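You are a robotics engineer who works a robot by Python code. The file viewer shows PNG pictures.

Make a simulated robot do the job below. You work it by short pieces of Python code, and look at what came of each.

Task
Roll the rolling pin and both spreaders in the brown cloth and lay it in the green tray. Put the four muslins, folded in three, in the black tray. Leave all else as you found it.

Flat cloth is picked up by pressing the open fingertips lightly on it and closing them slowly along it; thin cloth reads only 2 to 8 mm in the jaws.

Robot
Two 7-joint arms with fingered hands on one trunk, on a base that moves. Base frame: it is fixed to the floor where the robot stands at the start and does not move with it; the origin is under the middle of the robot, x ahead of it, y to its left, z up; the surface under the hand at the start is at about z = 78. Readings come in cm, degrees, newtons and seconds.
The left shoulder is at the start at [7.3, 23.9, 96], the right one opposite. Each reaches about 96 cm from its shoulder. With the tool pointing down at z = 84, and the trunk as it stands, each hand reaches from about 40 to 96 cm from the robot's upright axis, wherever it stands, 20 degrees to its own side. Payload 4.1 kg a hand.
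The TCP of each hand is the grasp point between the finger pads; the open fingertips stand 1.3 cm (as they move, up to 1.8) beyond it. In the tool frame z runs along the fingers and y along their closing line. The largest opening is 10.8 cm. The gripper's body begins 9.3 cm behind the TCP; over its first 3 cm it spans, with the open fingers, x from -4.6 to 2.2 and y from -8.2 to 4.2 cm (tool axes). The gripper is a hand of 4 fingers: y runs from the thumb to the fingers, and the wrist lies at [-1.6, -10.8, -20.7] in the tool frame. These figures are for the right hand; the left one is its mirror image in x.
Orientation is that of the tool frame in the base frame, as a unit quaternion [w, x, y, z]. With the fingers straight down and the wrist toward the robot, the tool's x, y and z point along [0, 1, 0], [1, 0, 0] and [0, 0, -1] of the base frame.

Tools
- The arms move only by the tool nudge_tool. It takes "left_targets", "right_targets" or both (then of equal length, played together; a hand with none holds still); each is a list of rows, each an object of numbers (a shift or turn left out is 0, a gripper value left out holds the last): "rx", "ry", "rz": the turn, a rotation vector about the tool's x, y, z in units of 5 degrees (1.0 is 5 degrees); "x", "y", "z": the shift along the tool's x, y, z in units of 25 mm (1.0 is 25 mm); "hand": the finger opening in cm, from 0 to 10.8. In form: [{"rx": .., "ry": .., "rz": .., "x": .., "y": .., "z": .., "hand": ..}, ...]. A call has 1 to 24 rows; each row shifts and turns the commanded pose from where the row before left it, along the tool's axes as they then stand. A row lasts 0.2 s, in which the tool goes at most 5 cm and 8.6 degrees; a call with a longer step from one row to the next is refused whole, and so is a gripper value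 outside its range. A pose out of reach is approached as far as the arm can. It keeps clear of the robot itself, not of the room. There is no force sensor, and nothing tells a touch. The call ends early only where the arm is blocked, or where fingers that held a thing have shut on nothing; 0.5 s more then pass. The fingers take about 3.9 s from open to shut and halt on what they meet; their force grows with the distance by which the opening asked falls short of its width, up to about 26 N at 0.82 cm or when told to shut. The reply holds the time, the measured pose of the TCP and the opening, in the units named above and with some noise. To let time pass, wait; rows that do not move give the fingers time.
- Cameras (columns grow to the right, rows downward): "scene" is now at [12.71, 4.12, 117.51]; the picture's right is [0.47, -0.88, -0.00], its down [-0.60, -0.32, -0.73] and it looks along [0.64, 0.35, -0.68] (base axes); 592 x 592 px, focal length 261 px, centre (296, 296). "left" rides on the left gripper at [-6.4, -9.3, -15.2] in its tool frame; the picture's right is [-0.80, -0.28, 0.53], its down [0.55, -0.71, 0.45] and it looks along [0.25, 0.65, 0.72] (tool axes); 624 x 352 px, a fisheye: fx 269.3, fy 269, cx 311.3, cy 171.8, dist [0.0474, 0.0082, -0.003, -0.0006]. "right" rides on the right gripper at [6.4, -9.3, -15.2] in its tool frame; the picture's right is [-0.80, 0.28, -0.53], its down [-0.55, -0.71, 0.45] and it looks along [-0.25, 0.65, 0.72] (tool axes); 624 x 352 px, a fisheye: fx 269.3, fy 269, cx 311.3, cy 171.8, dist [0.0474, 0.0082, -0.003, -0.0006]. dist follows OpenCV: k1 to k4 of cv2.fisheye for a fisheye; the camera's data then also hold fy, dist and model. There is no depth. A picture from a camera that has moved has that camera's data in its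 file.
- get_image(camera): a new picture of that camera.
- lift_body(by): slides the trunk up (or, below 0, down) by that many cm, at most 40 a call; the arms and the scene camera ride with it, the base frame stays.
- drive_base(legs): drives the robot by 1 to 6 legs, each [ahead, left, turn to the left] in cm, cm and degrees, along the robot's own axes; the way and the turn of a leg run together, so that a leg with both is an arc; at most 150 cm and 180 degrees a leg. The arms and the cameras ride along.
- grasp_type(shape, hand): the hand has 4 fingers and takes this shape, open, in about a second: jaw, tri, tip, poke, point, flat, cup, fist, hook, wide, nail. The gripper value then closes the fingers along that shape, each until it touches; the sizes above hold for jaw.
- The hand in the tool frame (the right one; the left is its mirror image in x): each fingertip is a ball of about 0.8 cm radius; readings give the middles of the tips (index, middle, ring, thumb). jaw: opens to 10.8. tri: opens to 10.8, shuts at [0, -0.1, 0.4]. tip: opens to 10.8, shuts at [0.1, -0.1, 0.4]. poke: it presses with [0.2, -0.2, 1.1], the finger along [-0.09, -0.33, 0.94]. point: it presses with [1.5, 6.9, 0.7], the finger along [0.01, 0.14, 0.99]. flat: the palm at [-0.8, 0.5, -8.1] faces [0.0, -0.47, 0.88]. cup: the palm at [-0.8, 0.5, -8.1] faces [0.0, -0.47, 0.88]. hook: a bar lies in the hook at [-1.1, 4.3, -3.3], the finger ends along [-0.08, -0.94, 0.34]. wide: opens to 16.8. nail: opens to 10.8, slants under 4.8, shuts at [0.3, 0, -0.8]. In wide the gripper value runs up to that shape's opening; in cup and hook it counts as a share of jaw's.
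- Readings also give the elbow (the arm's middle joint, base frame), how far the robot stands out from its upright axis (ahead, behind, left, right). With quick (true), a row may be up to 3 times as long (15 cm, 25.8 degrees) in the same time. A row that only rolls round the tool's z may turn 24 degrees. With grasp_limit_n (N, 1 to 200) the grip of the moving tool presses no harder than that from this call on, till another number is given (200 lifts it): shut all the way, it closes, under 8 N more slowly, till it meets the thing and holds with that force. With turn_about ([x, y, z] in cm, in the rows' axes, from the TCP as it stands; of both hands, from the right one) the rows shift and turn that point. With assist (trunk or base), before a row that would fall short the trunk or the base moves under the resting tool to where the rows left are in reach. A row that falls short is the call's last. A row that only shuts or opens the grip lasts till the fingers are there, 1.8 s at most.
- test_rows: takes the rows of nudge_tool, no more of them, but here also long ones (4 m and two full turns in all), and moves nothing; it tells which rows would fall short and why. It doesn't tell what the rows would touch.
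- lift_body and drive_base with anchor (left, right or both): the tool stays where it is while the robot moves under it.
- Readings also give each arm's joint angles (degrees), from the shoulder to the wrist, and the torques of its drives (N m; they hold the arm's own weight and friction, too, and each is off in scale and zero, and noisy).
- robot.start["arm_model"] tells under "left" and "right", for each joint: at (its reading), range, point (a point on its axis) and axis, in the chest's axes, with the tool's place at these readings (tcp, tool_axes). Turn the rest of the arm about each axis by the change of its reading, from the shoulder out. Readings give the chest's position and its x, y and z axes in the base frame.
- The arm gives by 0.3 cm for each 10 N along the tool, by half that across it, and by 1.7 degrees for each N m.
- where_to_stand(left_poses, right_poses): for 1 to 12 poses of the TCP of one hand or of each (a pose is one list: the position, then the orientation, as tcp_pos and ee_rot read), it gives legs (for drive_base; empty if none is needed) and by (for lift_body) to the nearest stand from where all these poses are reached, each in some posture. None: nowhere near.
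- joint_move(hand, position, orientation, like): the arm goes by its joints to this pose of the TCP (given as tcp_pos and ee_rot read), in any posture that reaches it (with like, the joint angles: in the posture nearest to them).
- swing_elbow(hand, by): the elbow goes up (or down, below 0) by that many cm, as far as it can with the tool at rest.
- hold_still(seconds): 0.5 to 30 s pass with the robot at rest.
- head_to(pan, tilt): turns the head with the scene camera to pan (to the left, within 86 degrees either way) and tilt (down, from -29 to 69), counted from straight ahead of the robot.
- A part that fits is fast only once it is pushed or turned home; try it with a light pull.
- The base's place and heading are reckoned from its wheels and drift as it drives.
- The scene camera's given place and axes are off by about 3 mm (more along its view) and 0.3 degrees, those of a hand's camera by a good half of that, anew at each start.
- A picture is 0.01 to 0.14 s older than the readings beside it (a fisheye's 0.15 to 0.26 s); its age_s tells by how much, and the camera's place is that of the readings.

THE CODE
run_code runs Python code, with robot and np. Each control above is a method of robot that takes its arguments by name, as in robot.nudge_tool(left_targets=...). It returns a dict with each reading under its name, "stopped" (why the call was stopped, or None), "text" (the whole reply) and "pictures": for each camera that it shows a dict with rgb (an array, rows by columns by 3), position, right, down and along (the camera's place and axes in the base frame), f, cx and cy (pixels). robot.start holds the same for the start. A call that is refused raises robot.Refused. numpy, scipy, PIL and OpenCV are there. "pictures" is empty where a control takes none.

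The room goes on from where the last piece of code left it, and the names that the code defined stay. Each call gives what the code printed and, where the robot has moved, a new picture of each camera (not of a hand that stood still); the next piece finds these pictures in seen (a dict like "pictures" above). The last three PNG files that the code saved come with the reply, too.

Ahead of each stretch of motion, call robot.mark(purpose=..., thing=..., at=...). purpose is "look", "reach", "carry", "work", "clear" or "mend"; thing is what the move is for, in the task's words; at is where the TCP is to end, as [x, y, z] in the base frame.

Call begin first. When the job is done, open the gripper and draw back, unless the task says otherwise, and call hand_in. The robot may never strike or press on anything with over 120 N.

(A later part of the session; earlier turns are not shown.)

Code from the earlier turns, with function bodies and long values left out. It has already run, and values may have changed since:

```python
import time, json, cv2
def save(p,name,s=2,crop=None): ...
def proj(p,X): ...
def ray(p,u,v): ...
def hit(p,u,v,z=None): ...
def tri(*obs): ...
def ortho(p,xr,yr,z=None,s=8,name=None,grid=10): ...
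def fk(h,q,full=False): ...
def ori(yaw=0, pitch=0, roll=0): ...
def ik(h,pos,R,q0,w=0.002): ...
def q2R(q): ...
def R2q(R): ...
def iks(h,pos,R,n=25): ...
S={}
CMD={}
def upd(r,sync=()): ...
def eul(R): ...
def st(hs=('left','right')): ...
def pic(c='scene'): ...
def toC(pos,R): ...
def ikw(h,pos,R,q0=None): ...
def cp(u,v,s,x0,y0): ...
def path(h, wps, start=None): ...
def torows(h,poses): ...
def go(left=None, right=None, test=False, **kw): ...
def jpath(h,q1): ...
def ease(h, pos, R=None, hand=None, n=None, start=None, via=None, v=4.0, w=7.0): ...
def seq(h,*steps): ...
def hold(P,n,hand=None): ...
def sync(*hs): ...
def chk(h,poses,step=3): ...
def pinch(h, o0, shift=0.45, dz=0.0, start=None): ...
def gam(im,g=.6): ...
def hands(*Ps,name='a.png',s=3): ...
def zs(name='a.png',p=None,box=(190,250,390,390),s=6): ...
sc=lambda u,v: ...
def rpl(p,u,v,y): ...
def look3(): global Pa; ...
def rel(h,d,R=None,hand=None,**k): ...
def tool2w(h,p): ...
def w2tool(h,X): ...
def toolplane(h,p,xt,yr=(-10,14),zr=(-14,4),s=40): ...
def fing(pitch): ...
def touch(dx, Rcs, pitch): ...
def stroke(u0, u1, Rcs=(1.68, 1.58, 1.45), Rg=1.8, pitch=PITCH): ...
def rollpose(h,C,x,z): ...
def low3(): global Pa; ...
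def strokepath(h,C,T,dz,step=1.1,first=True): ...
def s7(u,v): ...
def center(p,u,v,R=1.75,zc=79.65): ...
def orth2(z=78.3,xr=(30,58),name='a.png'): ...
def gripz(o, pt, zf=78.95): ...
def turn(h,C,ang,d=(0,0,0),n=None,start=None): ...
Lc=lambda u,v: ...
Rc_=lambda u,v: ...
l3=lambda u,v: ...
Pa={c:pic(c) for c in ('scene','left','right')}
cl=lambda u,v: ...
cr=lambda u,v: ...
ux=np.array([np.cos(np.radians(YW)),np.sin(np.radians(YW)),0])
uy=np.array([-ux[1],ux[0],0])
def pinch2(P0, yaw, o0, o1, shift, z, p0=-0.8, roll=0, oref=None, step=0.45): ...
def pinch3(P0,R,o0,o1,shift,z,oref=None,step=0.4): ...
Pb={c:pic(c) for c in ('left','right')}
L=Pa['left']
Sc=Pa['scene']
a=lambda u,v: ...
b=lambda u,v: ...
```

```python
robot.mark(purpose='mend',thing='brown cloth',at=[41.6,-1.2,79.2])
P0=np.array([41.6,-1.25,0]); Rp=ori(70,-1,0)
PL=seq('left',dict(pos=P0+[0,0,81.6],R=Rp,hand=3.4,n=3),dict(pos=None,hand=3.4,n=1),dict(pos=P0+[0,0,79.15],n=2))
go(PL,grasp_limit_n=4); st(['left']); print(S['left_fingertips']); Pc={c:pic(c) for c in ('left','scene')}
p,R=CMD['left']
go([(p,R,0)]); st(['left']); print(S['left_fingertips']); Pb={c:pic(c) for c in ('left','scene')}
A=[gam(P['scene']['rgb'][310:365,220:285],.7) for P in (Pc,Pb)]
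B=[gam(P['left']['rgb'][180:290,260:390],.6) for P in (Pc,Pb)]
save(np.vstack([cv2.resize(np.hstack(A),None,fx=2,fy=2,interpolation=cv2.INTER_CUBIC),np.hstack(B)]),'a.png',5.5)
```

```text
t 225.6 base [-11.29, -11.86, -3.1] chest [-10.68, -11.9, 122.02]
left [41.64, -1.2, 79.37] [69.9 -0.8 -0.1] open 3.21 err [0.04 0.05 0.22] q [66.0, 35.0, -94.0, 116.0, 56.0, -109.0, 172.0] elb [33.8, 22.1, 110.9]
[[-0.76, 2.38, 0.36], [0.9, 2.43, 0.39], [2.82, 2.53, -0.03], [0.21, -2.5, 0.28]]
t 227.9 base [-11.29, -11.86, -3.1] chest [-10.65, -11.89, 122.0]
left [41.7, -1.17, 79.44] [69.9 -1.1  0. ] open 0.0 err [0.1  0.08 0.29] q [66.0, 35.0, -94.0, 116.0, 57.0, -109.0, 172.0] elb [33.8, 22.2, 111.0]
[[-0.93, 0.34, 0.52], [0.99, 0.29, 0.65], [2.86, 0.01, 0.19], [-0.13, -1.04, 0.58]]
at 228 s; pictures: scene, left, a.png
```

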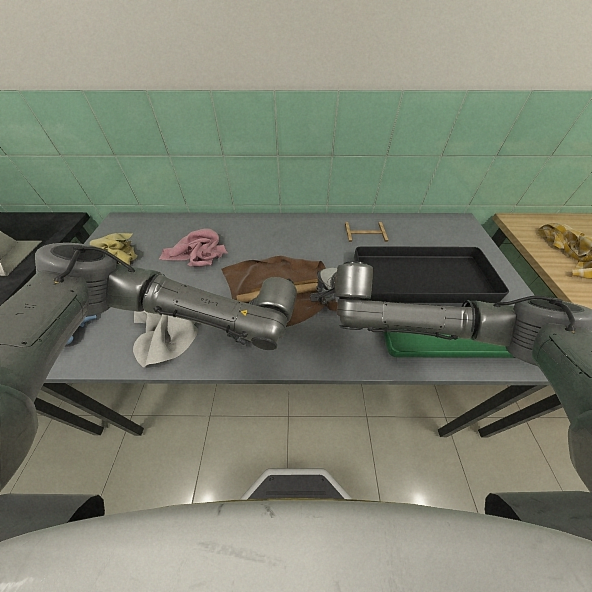

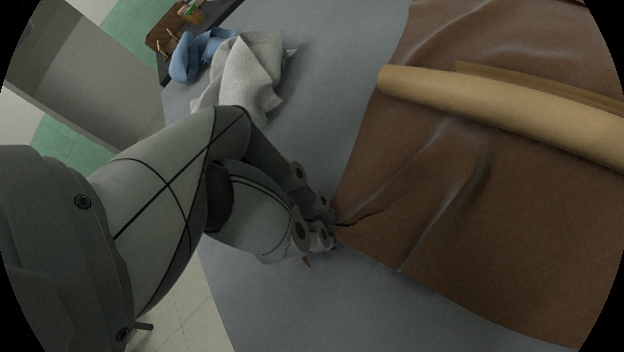

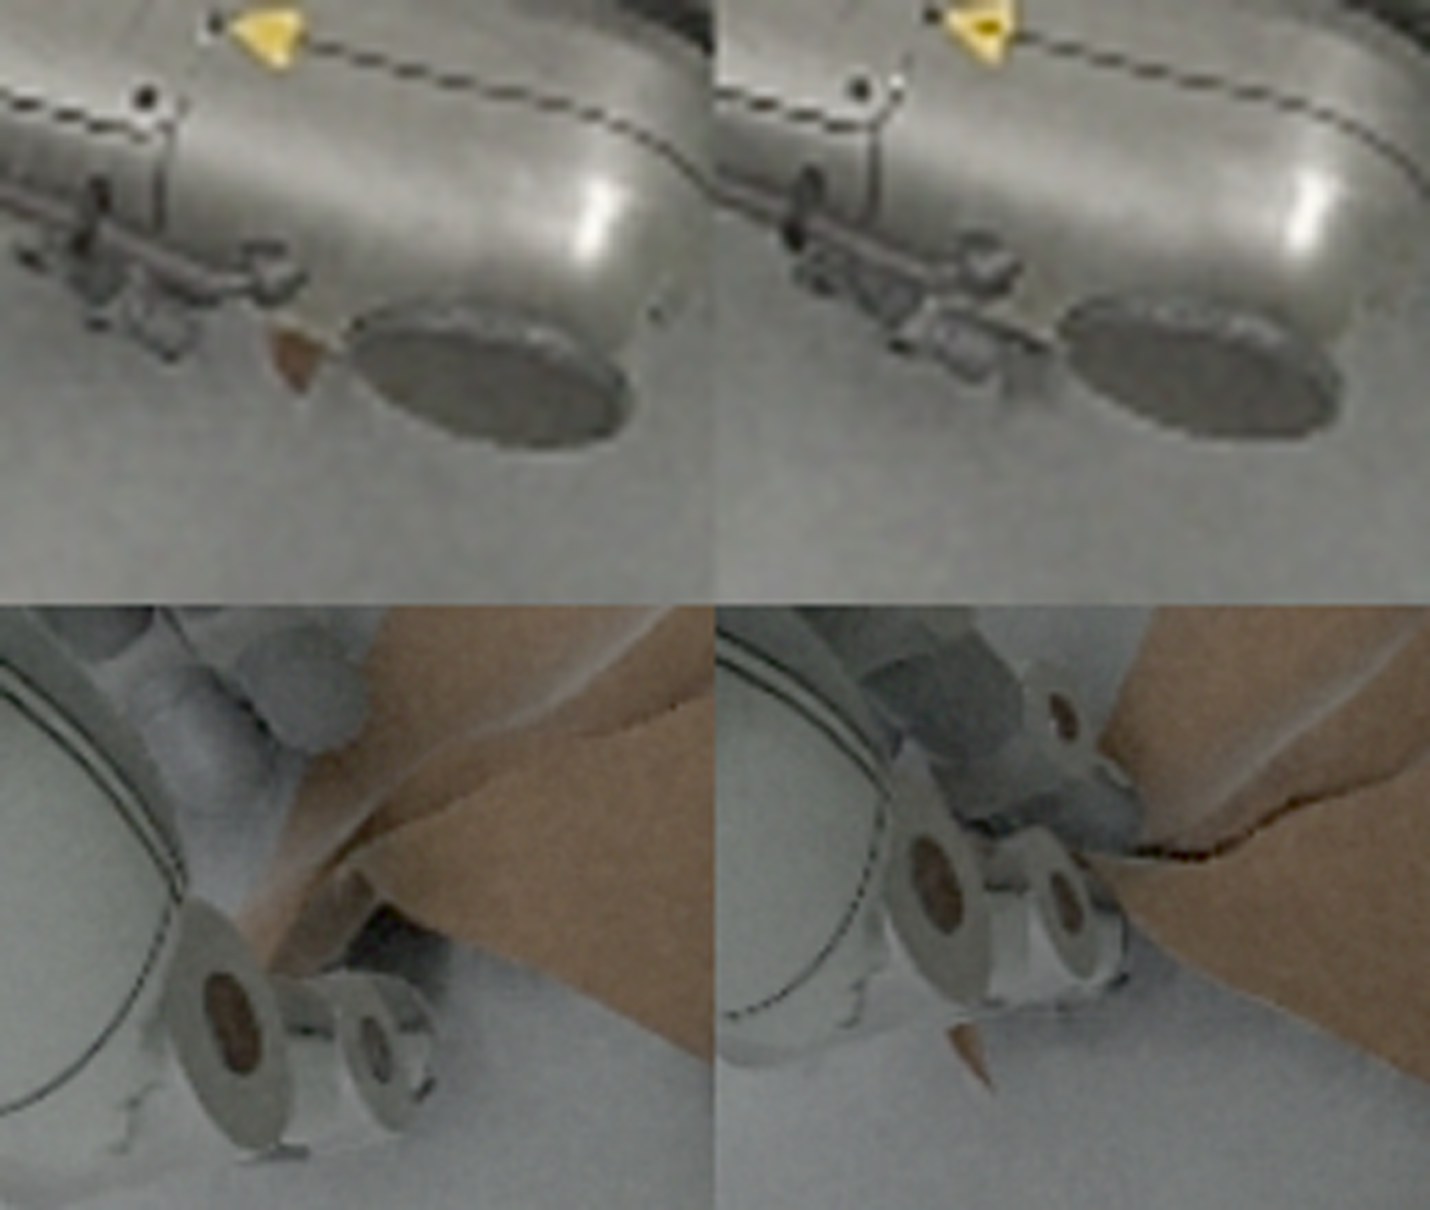

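```python
robot.mark(purpose='work',thing='brown cloth',at=[57,1,82.5])
go(seq('left',rel('left',(0.3,0,1.0),n=2),dict(pos=(43.2,-0.2,81.6),R=ori(62,0,0),n=3))); st(); print(S['left_fingertips']); look3(); hands(Pa)
```

```text
t 229.4 base [-11.3, -11.86, -3.1] chest [-10.61, -11.86, 122.0]
left [43.18, -0.17, 81.66] [61.9 -0.2 -0.3] open 0.0 err [-0.02  0.03  0.06] q [68.0, 38.0, -95.0, 119.0, 53.0, -107.0, 165.0] elb [34.0, 23.7, 113.2]
right [51.61, -23.91, 80.92] [ 9.1  2.5 -0.1] open 0.0 err [-0.02  0.    0.03] q [49.0, 42.0, -75.0, 108.0, 19.0, -66.0, 76.0] elb [23.0, -56.7, 104.6]
[[-0.93, 0.34, 0.52], [0.93, 0.14, 0.66], [2.86, 0.01, 0.19], [-0.07, -0.95, 0.43]]
at 229 s; pictures: scene, left, b.png, c.png, a.png
```

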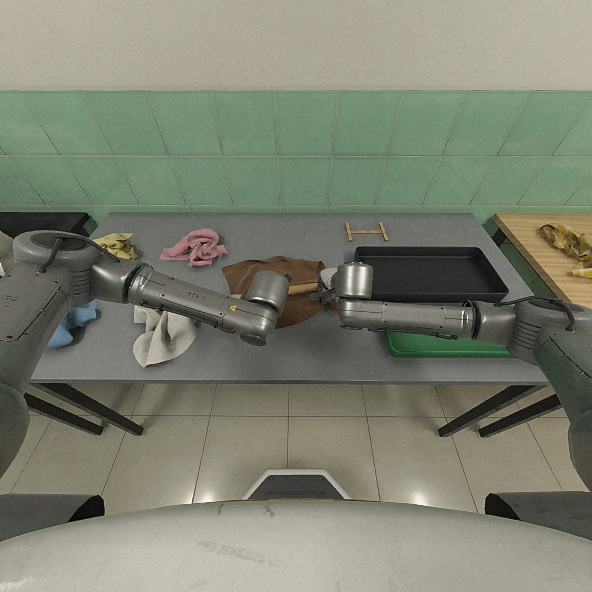

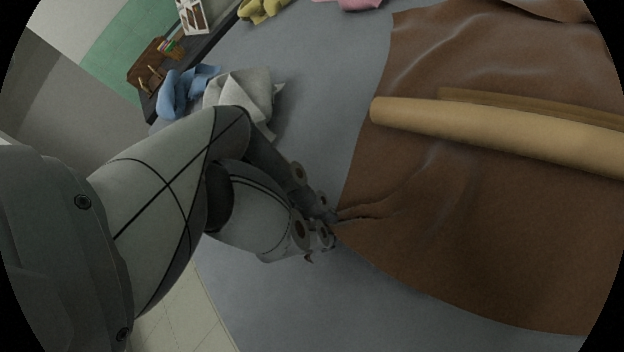

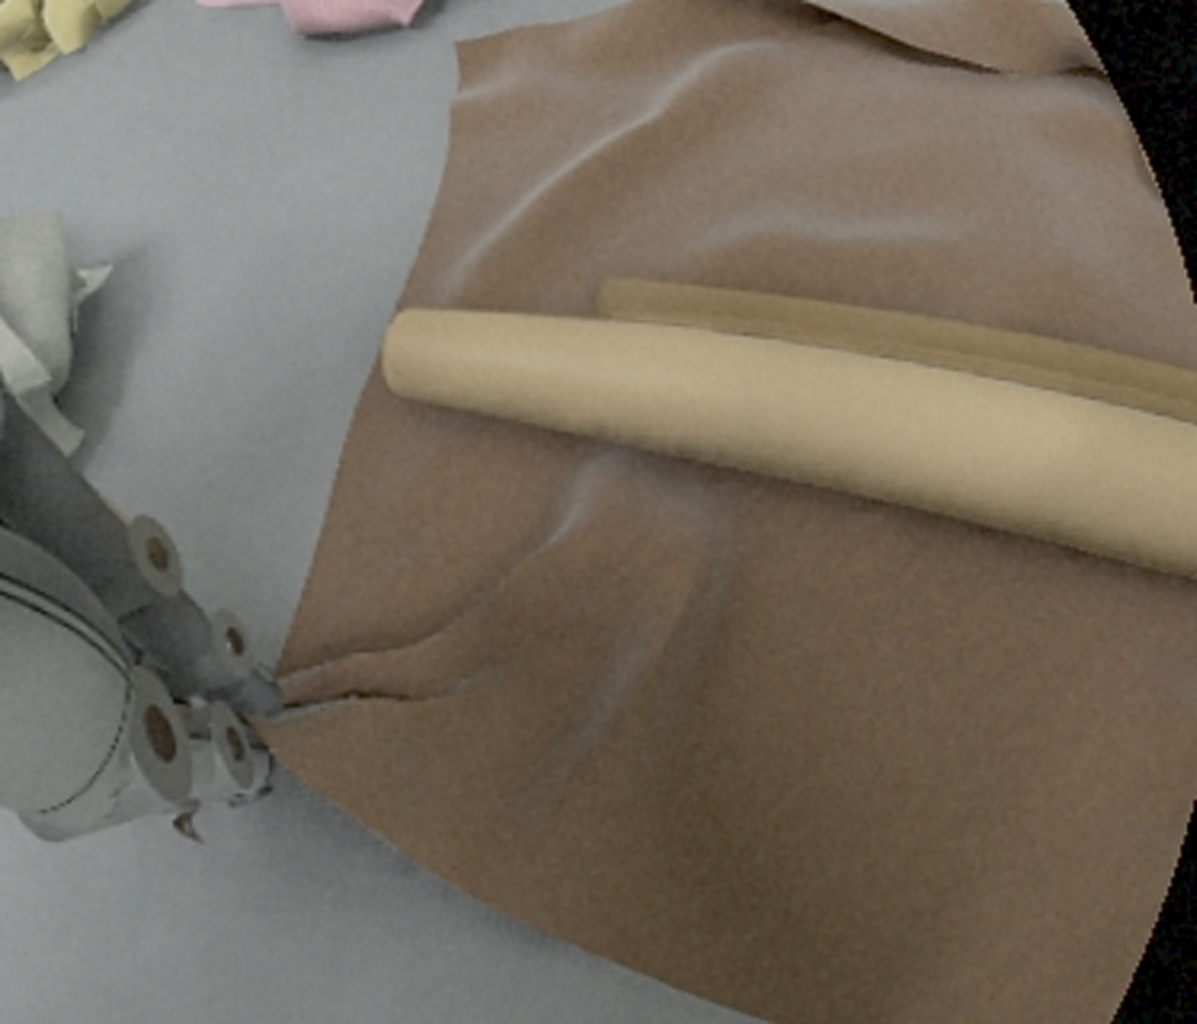

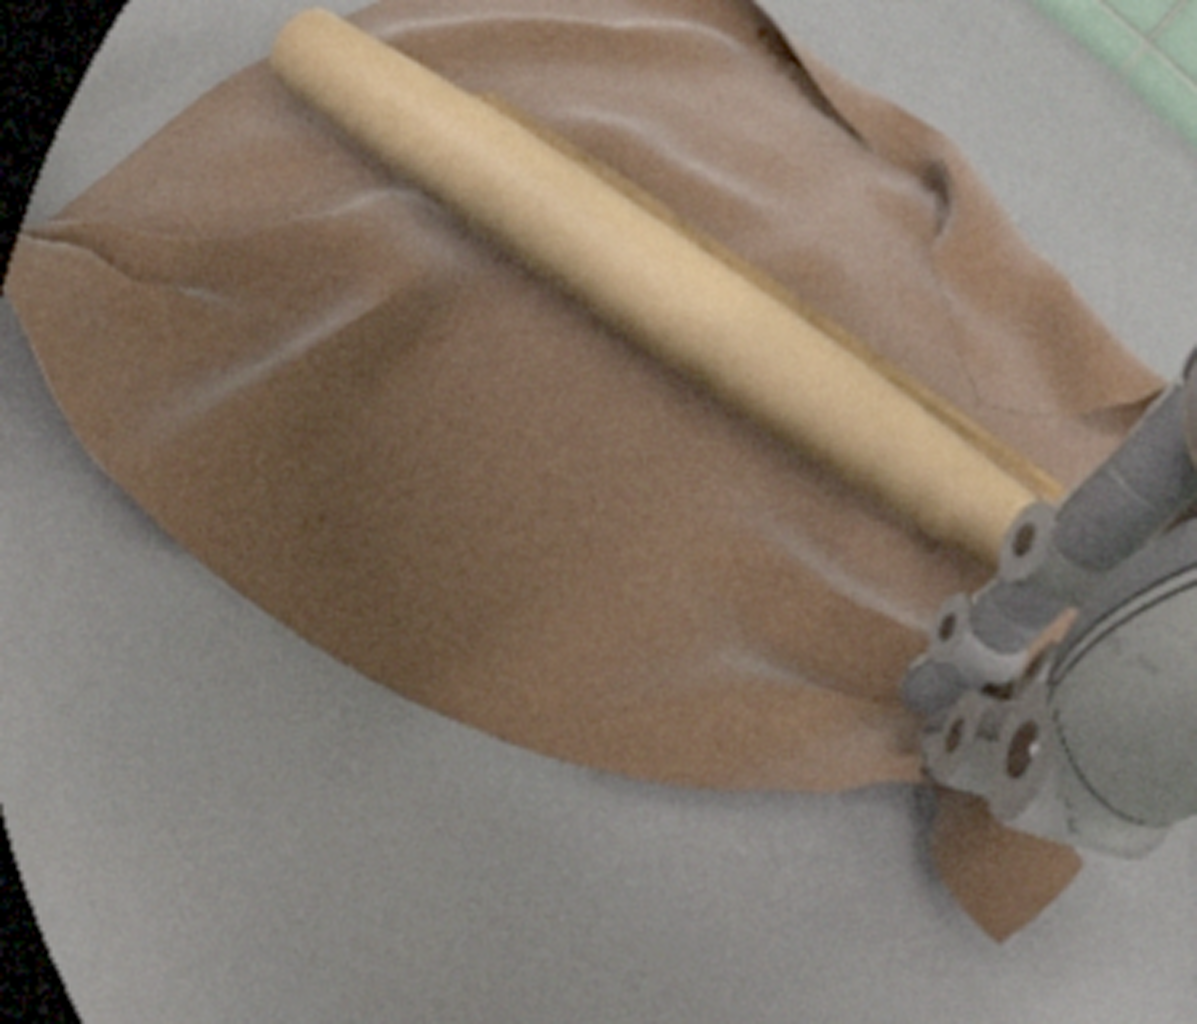

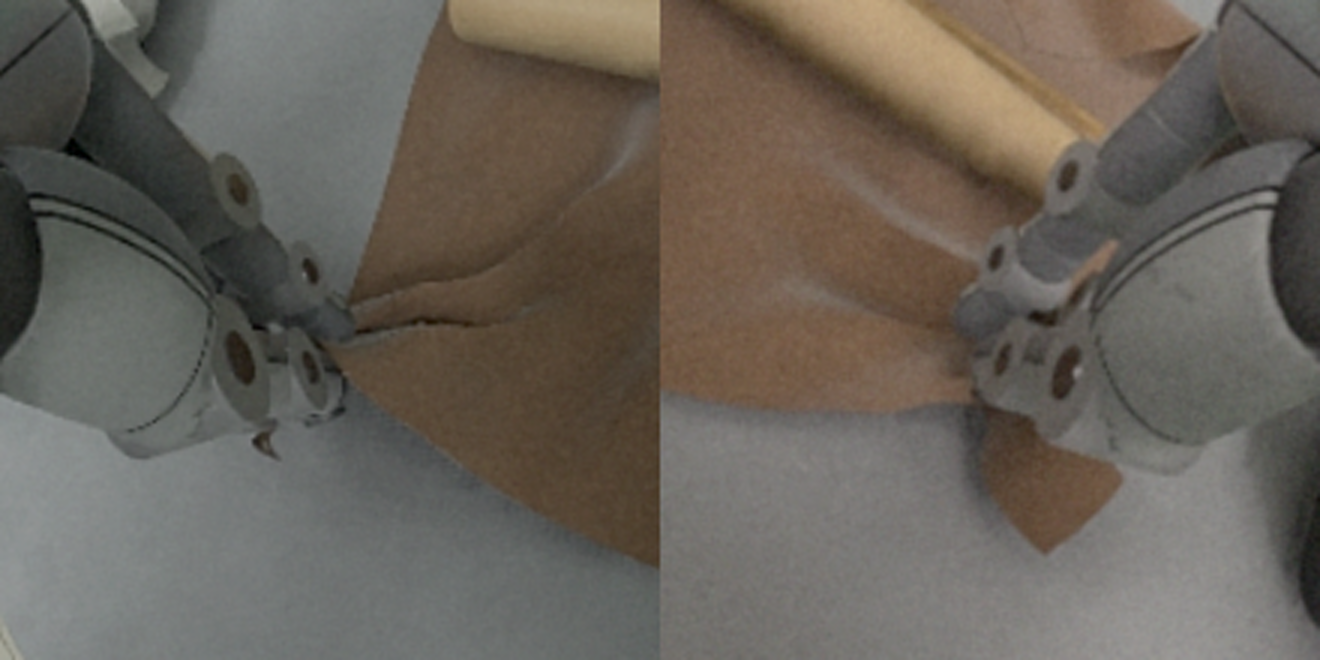

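```python
C0=np.array([56.6,-10.0,0])
def W(a,b,z,C=None): 
    C=C0 if C is None else C
    return np.array([C[0],C[1],0])+a*ux+b*uy+[0,0,z]
PL=seq('left',dict(pos=W(5.3,12.2,82.0),R=ori(20,0,0),via=[W(-8.5,12.0,89.5),W(1.5,12.2,89.5)],n=14))
PR=seq('right',dict(pos=W(3.0,-13.0,82.2),R=ori(9,-5,0),via=[W(-5.2,-13,86),W(0.5,-13,86.3)],n=14))
for a,b in list(zip(PL,PR))[::2]: print(((a[0]-C0)@ux).round(1),a[0][2].round(1),((b[0]-C0)@ux).round(1),b[0][2].round(1),np.linalg.norm(a[0]-b[0]).round(1))
go(PL[:8],PR[:8]); st(); look3()
```

```text
-11.4 82.4 -6.9 81.4 25.2
-9.4 85.1 -5.9 83.0 25.2
-6.6 86.9 -4.3 84.3 25.2
-3.4 87.6 -2.5 85.0 25.2
-0.1 87.0 -0.5 84.9 25.2
2.8 85.3 1.3 84.0 25.3
4.9 82.7 2.7 82.6 25.3
t 231.7 base [-11.3, -11.86, -3.1] chest [-10.57, -11.86, 121.94]
left [52.98, 1.71, 87.52] [37.7  0.2 -0.3] open 0.0 err [-0.03  0.02  0.08] q [76.0, 47.0, -97.0, 115.0, 45.0, -90.0, 134.0] elb [33.9, 27.3, 120.2]
right [57.13, -23.08, 85.11] [ 9.2 -1.7 -0.1] open 0.0 err [-0.06 -0.01  0.09] q [58.0, 39.0, -72.0, 100.0, 33.0, -67.0, 68.0] elb [27.1, -54.0, 108.3]
at 232 s; pictures: scene, right, left, a.png, b.png, c.png
```

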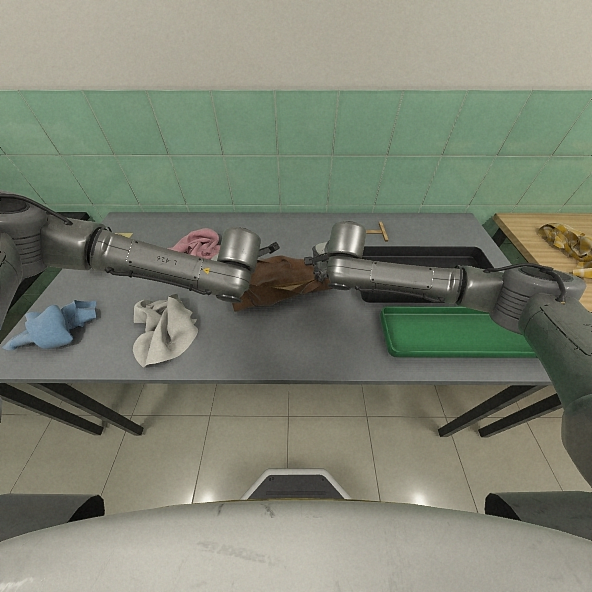

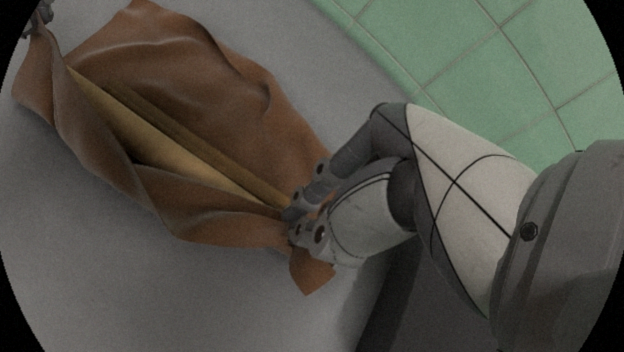

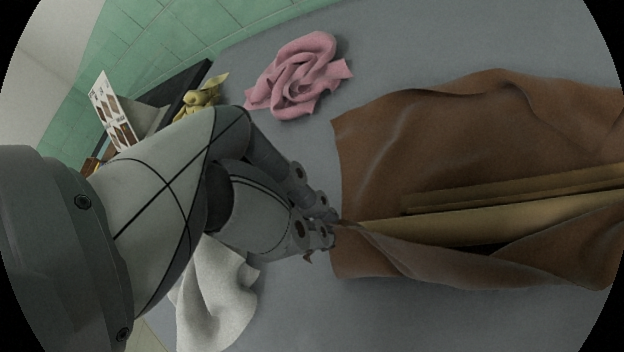

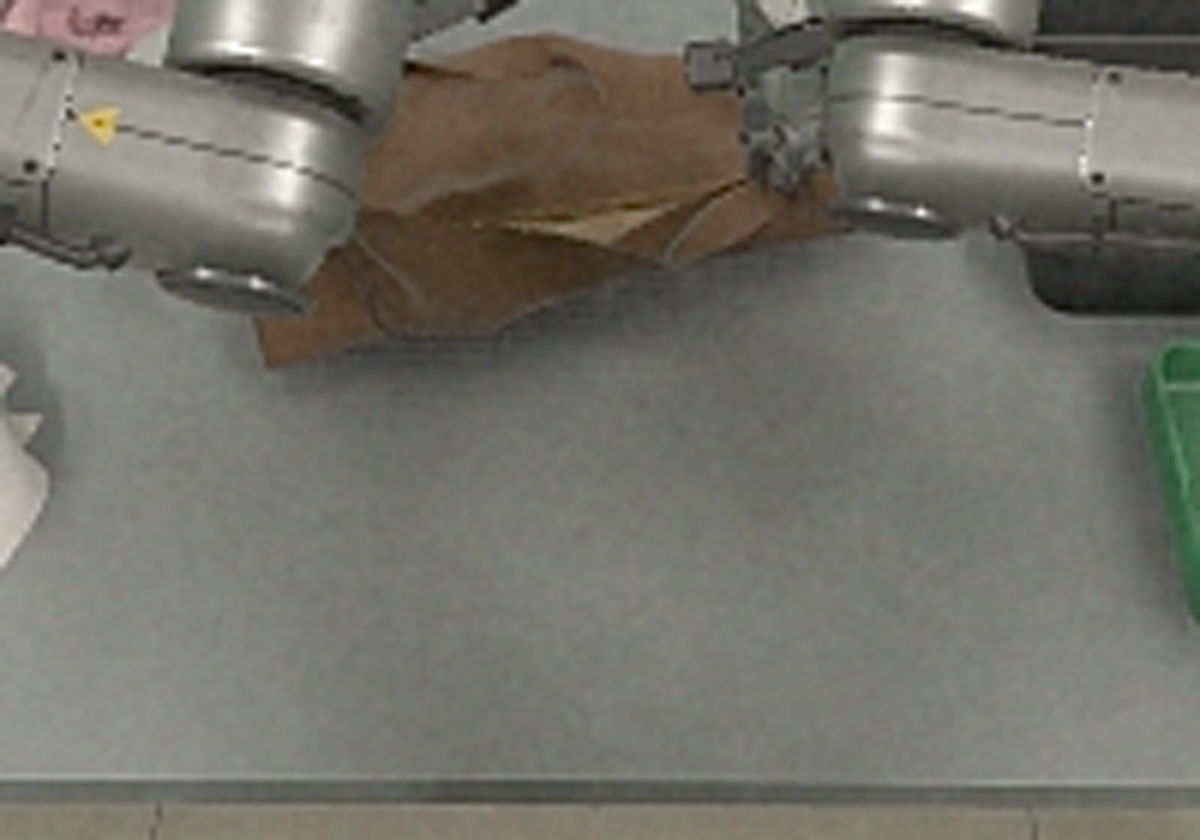

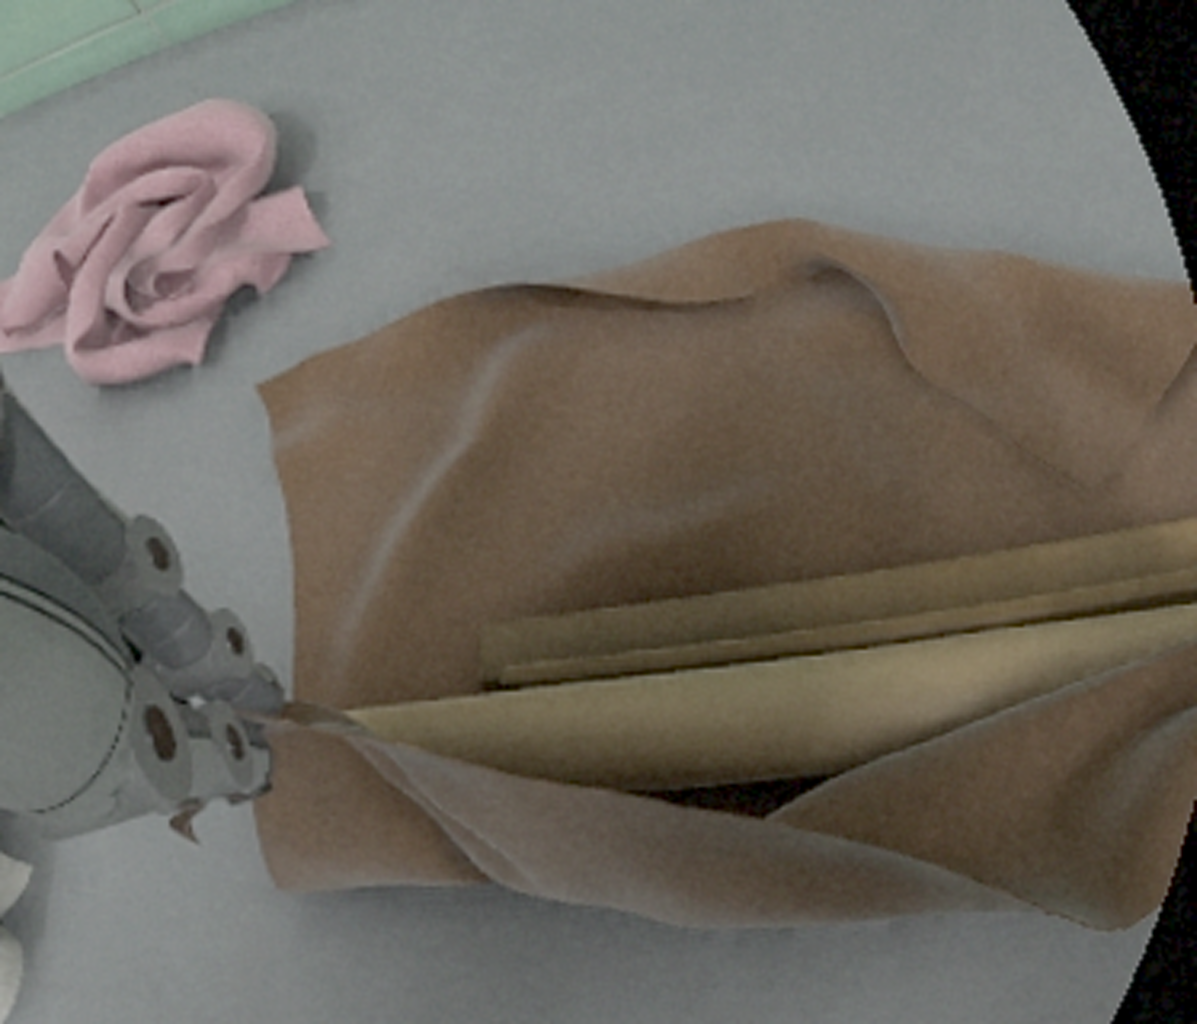

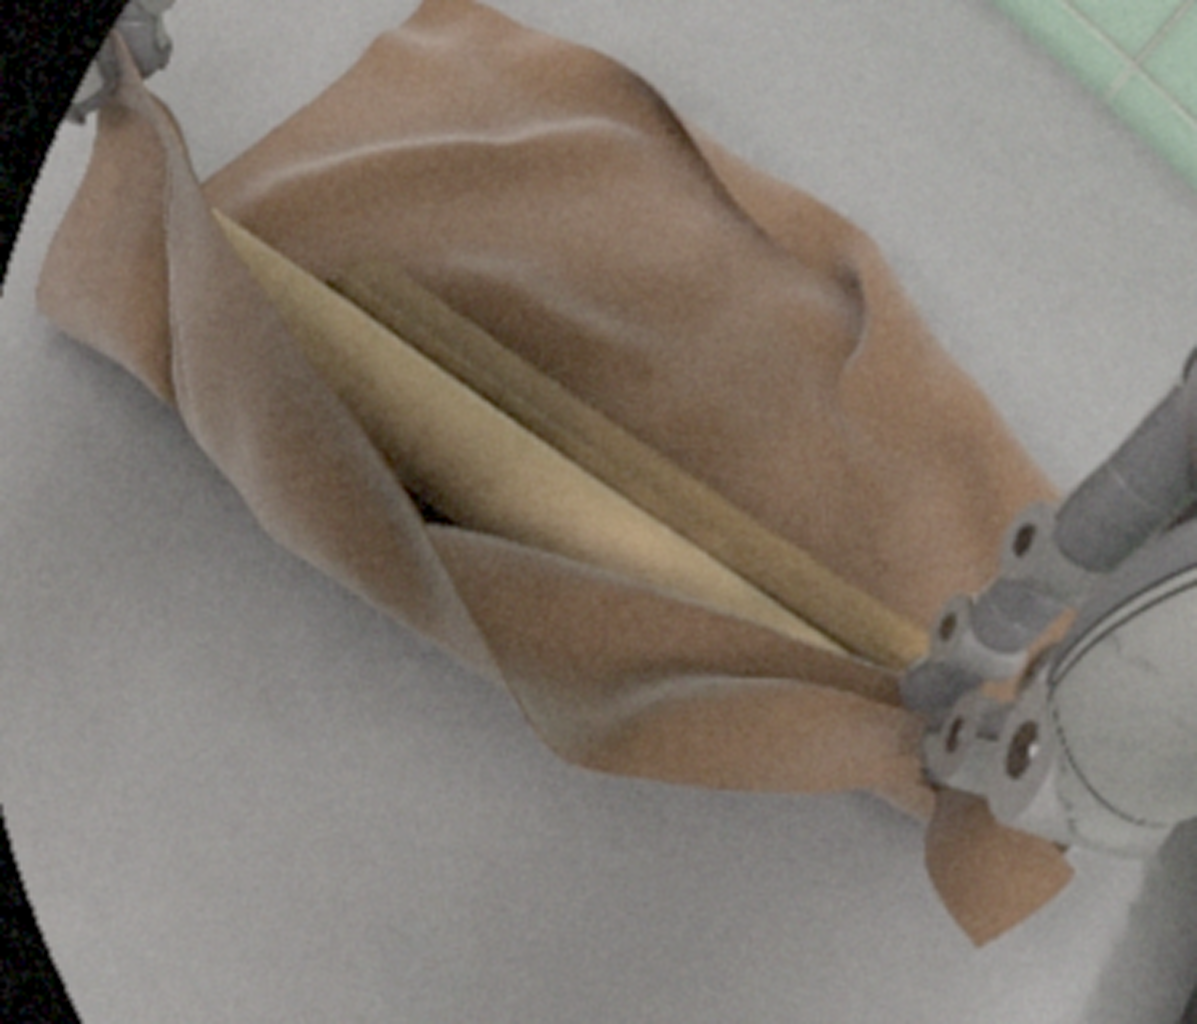

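```python
st()
PL=seq('left',dict(pos=W(0.5,13.7,87.6),R=ori(30,0,0),n=4))
PR=seq('right',dict(pos=W(0.0,-13.4,86.0),R=ori(9,-3,0),n=4))
go(PL,PR); st(); look3()
```

```text
t 231.7 base [-11.3, -11.86, -3.1] chest [-10.57, -11.86, 121.94]
left [52.98, 1.71, 87.52] [37.7  0.2 -0.3] open 0.0 err [-0.03  0.02  0.08] q [76.0, 47.0, -97.0, 115.0, 45.0, -90.0, 134.0] elb [33.9, 27.3, 120.2]
right [57.13, -23.08, 85.11] [ 9.2 -1.7 -0.1] open 0.0 err [-0.06 -0.01  0.09] q [58.0, 39.0, -72.0, 100.0, 33.0, -67.0, 68.0] elb [27.1, -54.0, 108.3]
t 233.2 base [-11.3, -11.86, -3.1] chest [-10.53, -11.83, 121.96]
left [54.94, 3.62, 87.61] [29.9  0.2 -0.1] open 0.0 err [-0.01  0.01  0.01] q [76.0, 50.0, -98.0, 113.0, 41.0, -82.0, 125.0] elb [32.8, 29.51, 120.9]
right [58.68, -23.21, 86.02] [ 9.  -3.1  0.1] open 0.0 err [-0.02  0.03  0.02] q [60.0, 39.0, -72.0, 98.0, 38.0, -66.0, 67.0] elb [28.0, -53.4, 109.7]
at 234 s; pictures: scene, right, left, a.png, b.png, c.png
```

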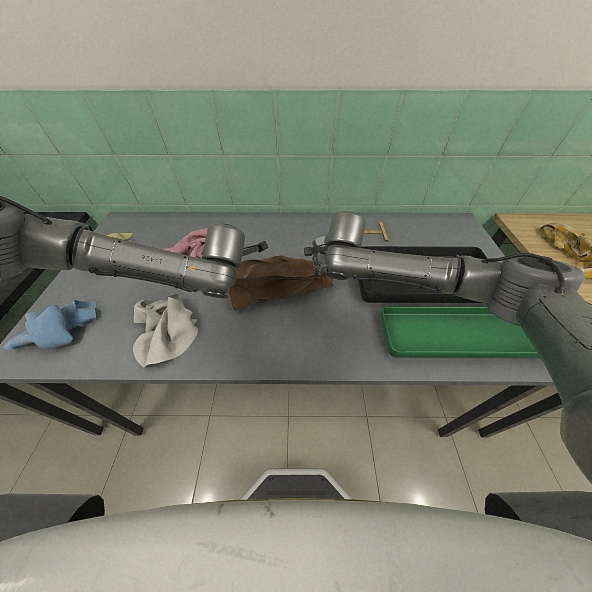

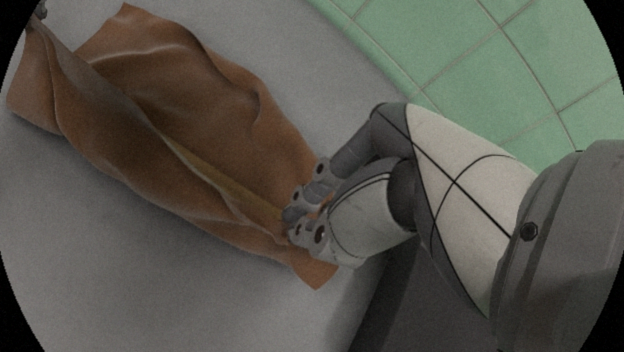

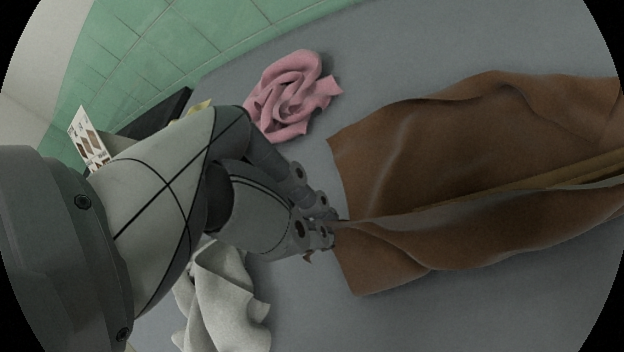

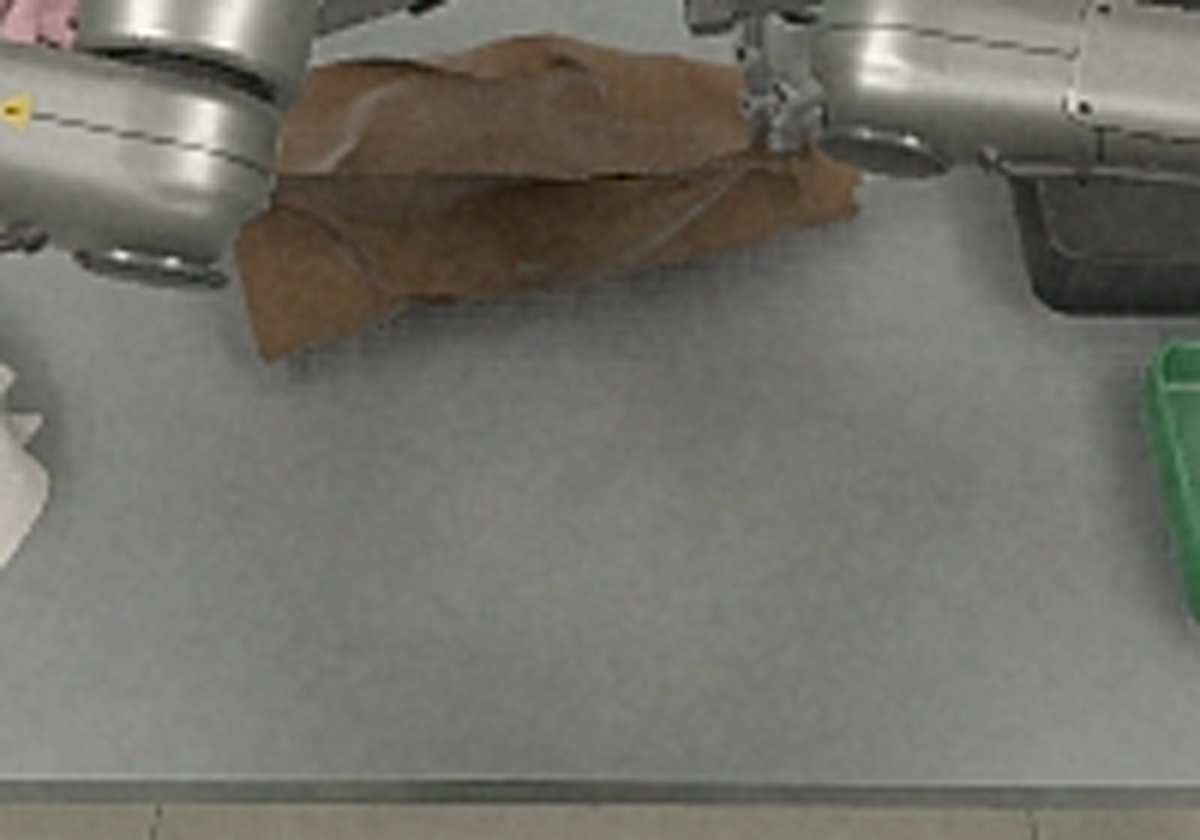

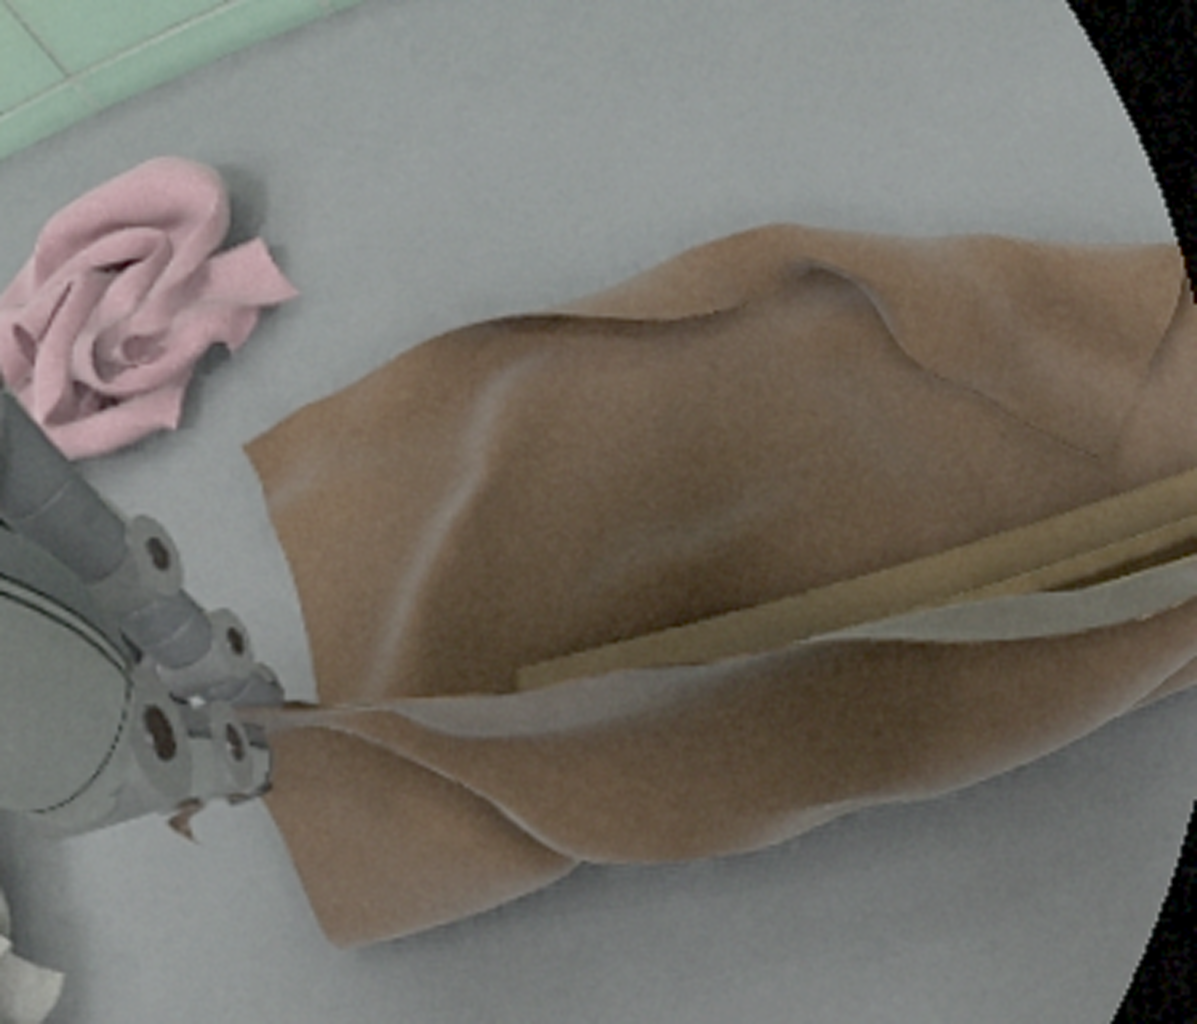

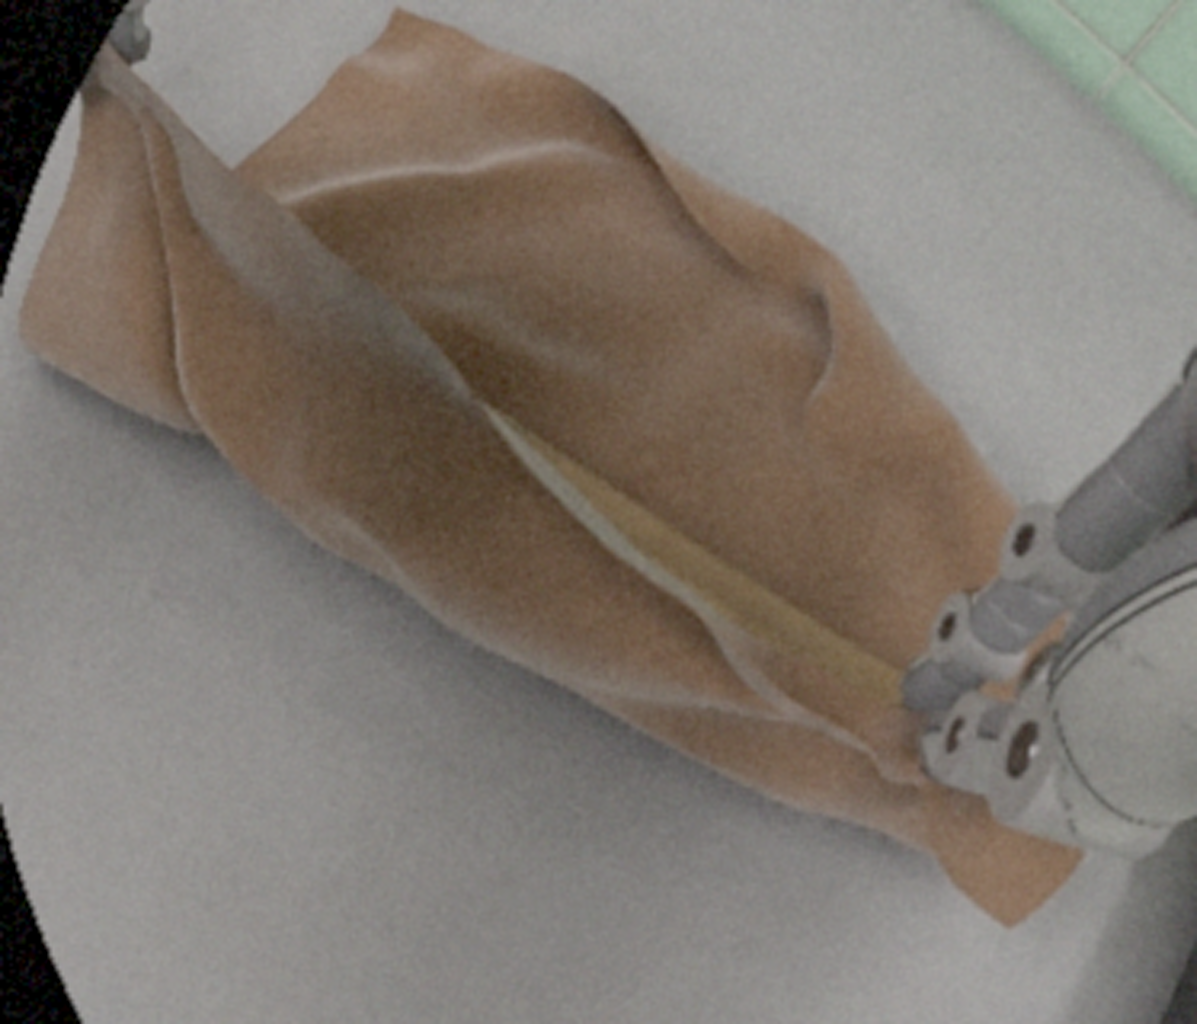

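```python
PL=seq('left',dict(pos=W(6.2,13.6,81.4),R=ori(15,-5,0),via=[W(4.6,13.7,86)],n=7))
PR=seq('right',dict(pos=W(4.1,-13.4,81.8),R=ori(9,-8,0),via=[W(3.0,-13.4,85)],n=7))
go(PL,PR); st(); look3()
```

```text
t 236.5 base [-11.29, -11.86, -3.1] chest [-10.51, -11.81, 121.88]
left [60.64, 4.41, 81.45] [14.8 -4.7 -0.3] open 0.0 err [0.04 0.01 0.05] q [73.0, 48.0, -100.0, 97.0, 41.0, -60.0, 105.0] elb [32.9, 28.7, 118.2]
right [62.79, -22.58, 81.84] [ 9.1 -7.8  0.1] open 0.0 err [0.04 0.01 0.04] q [62.0, 31.0, -73.0, 81.0, 45.0, -61.0, 58.0] elb [29.9, -48.6, 108.9]
at 237 s; pictures: scene, right, left, a.png, b.png, c.png
```

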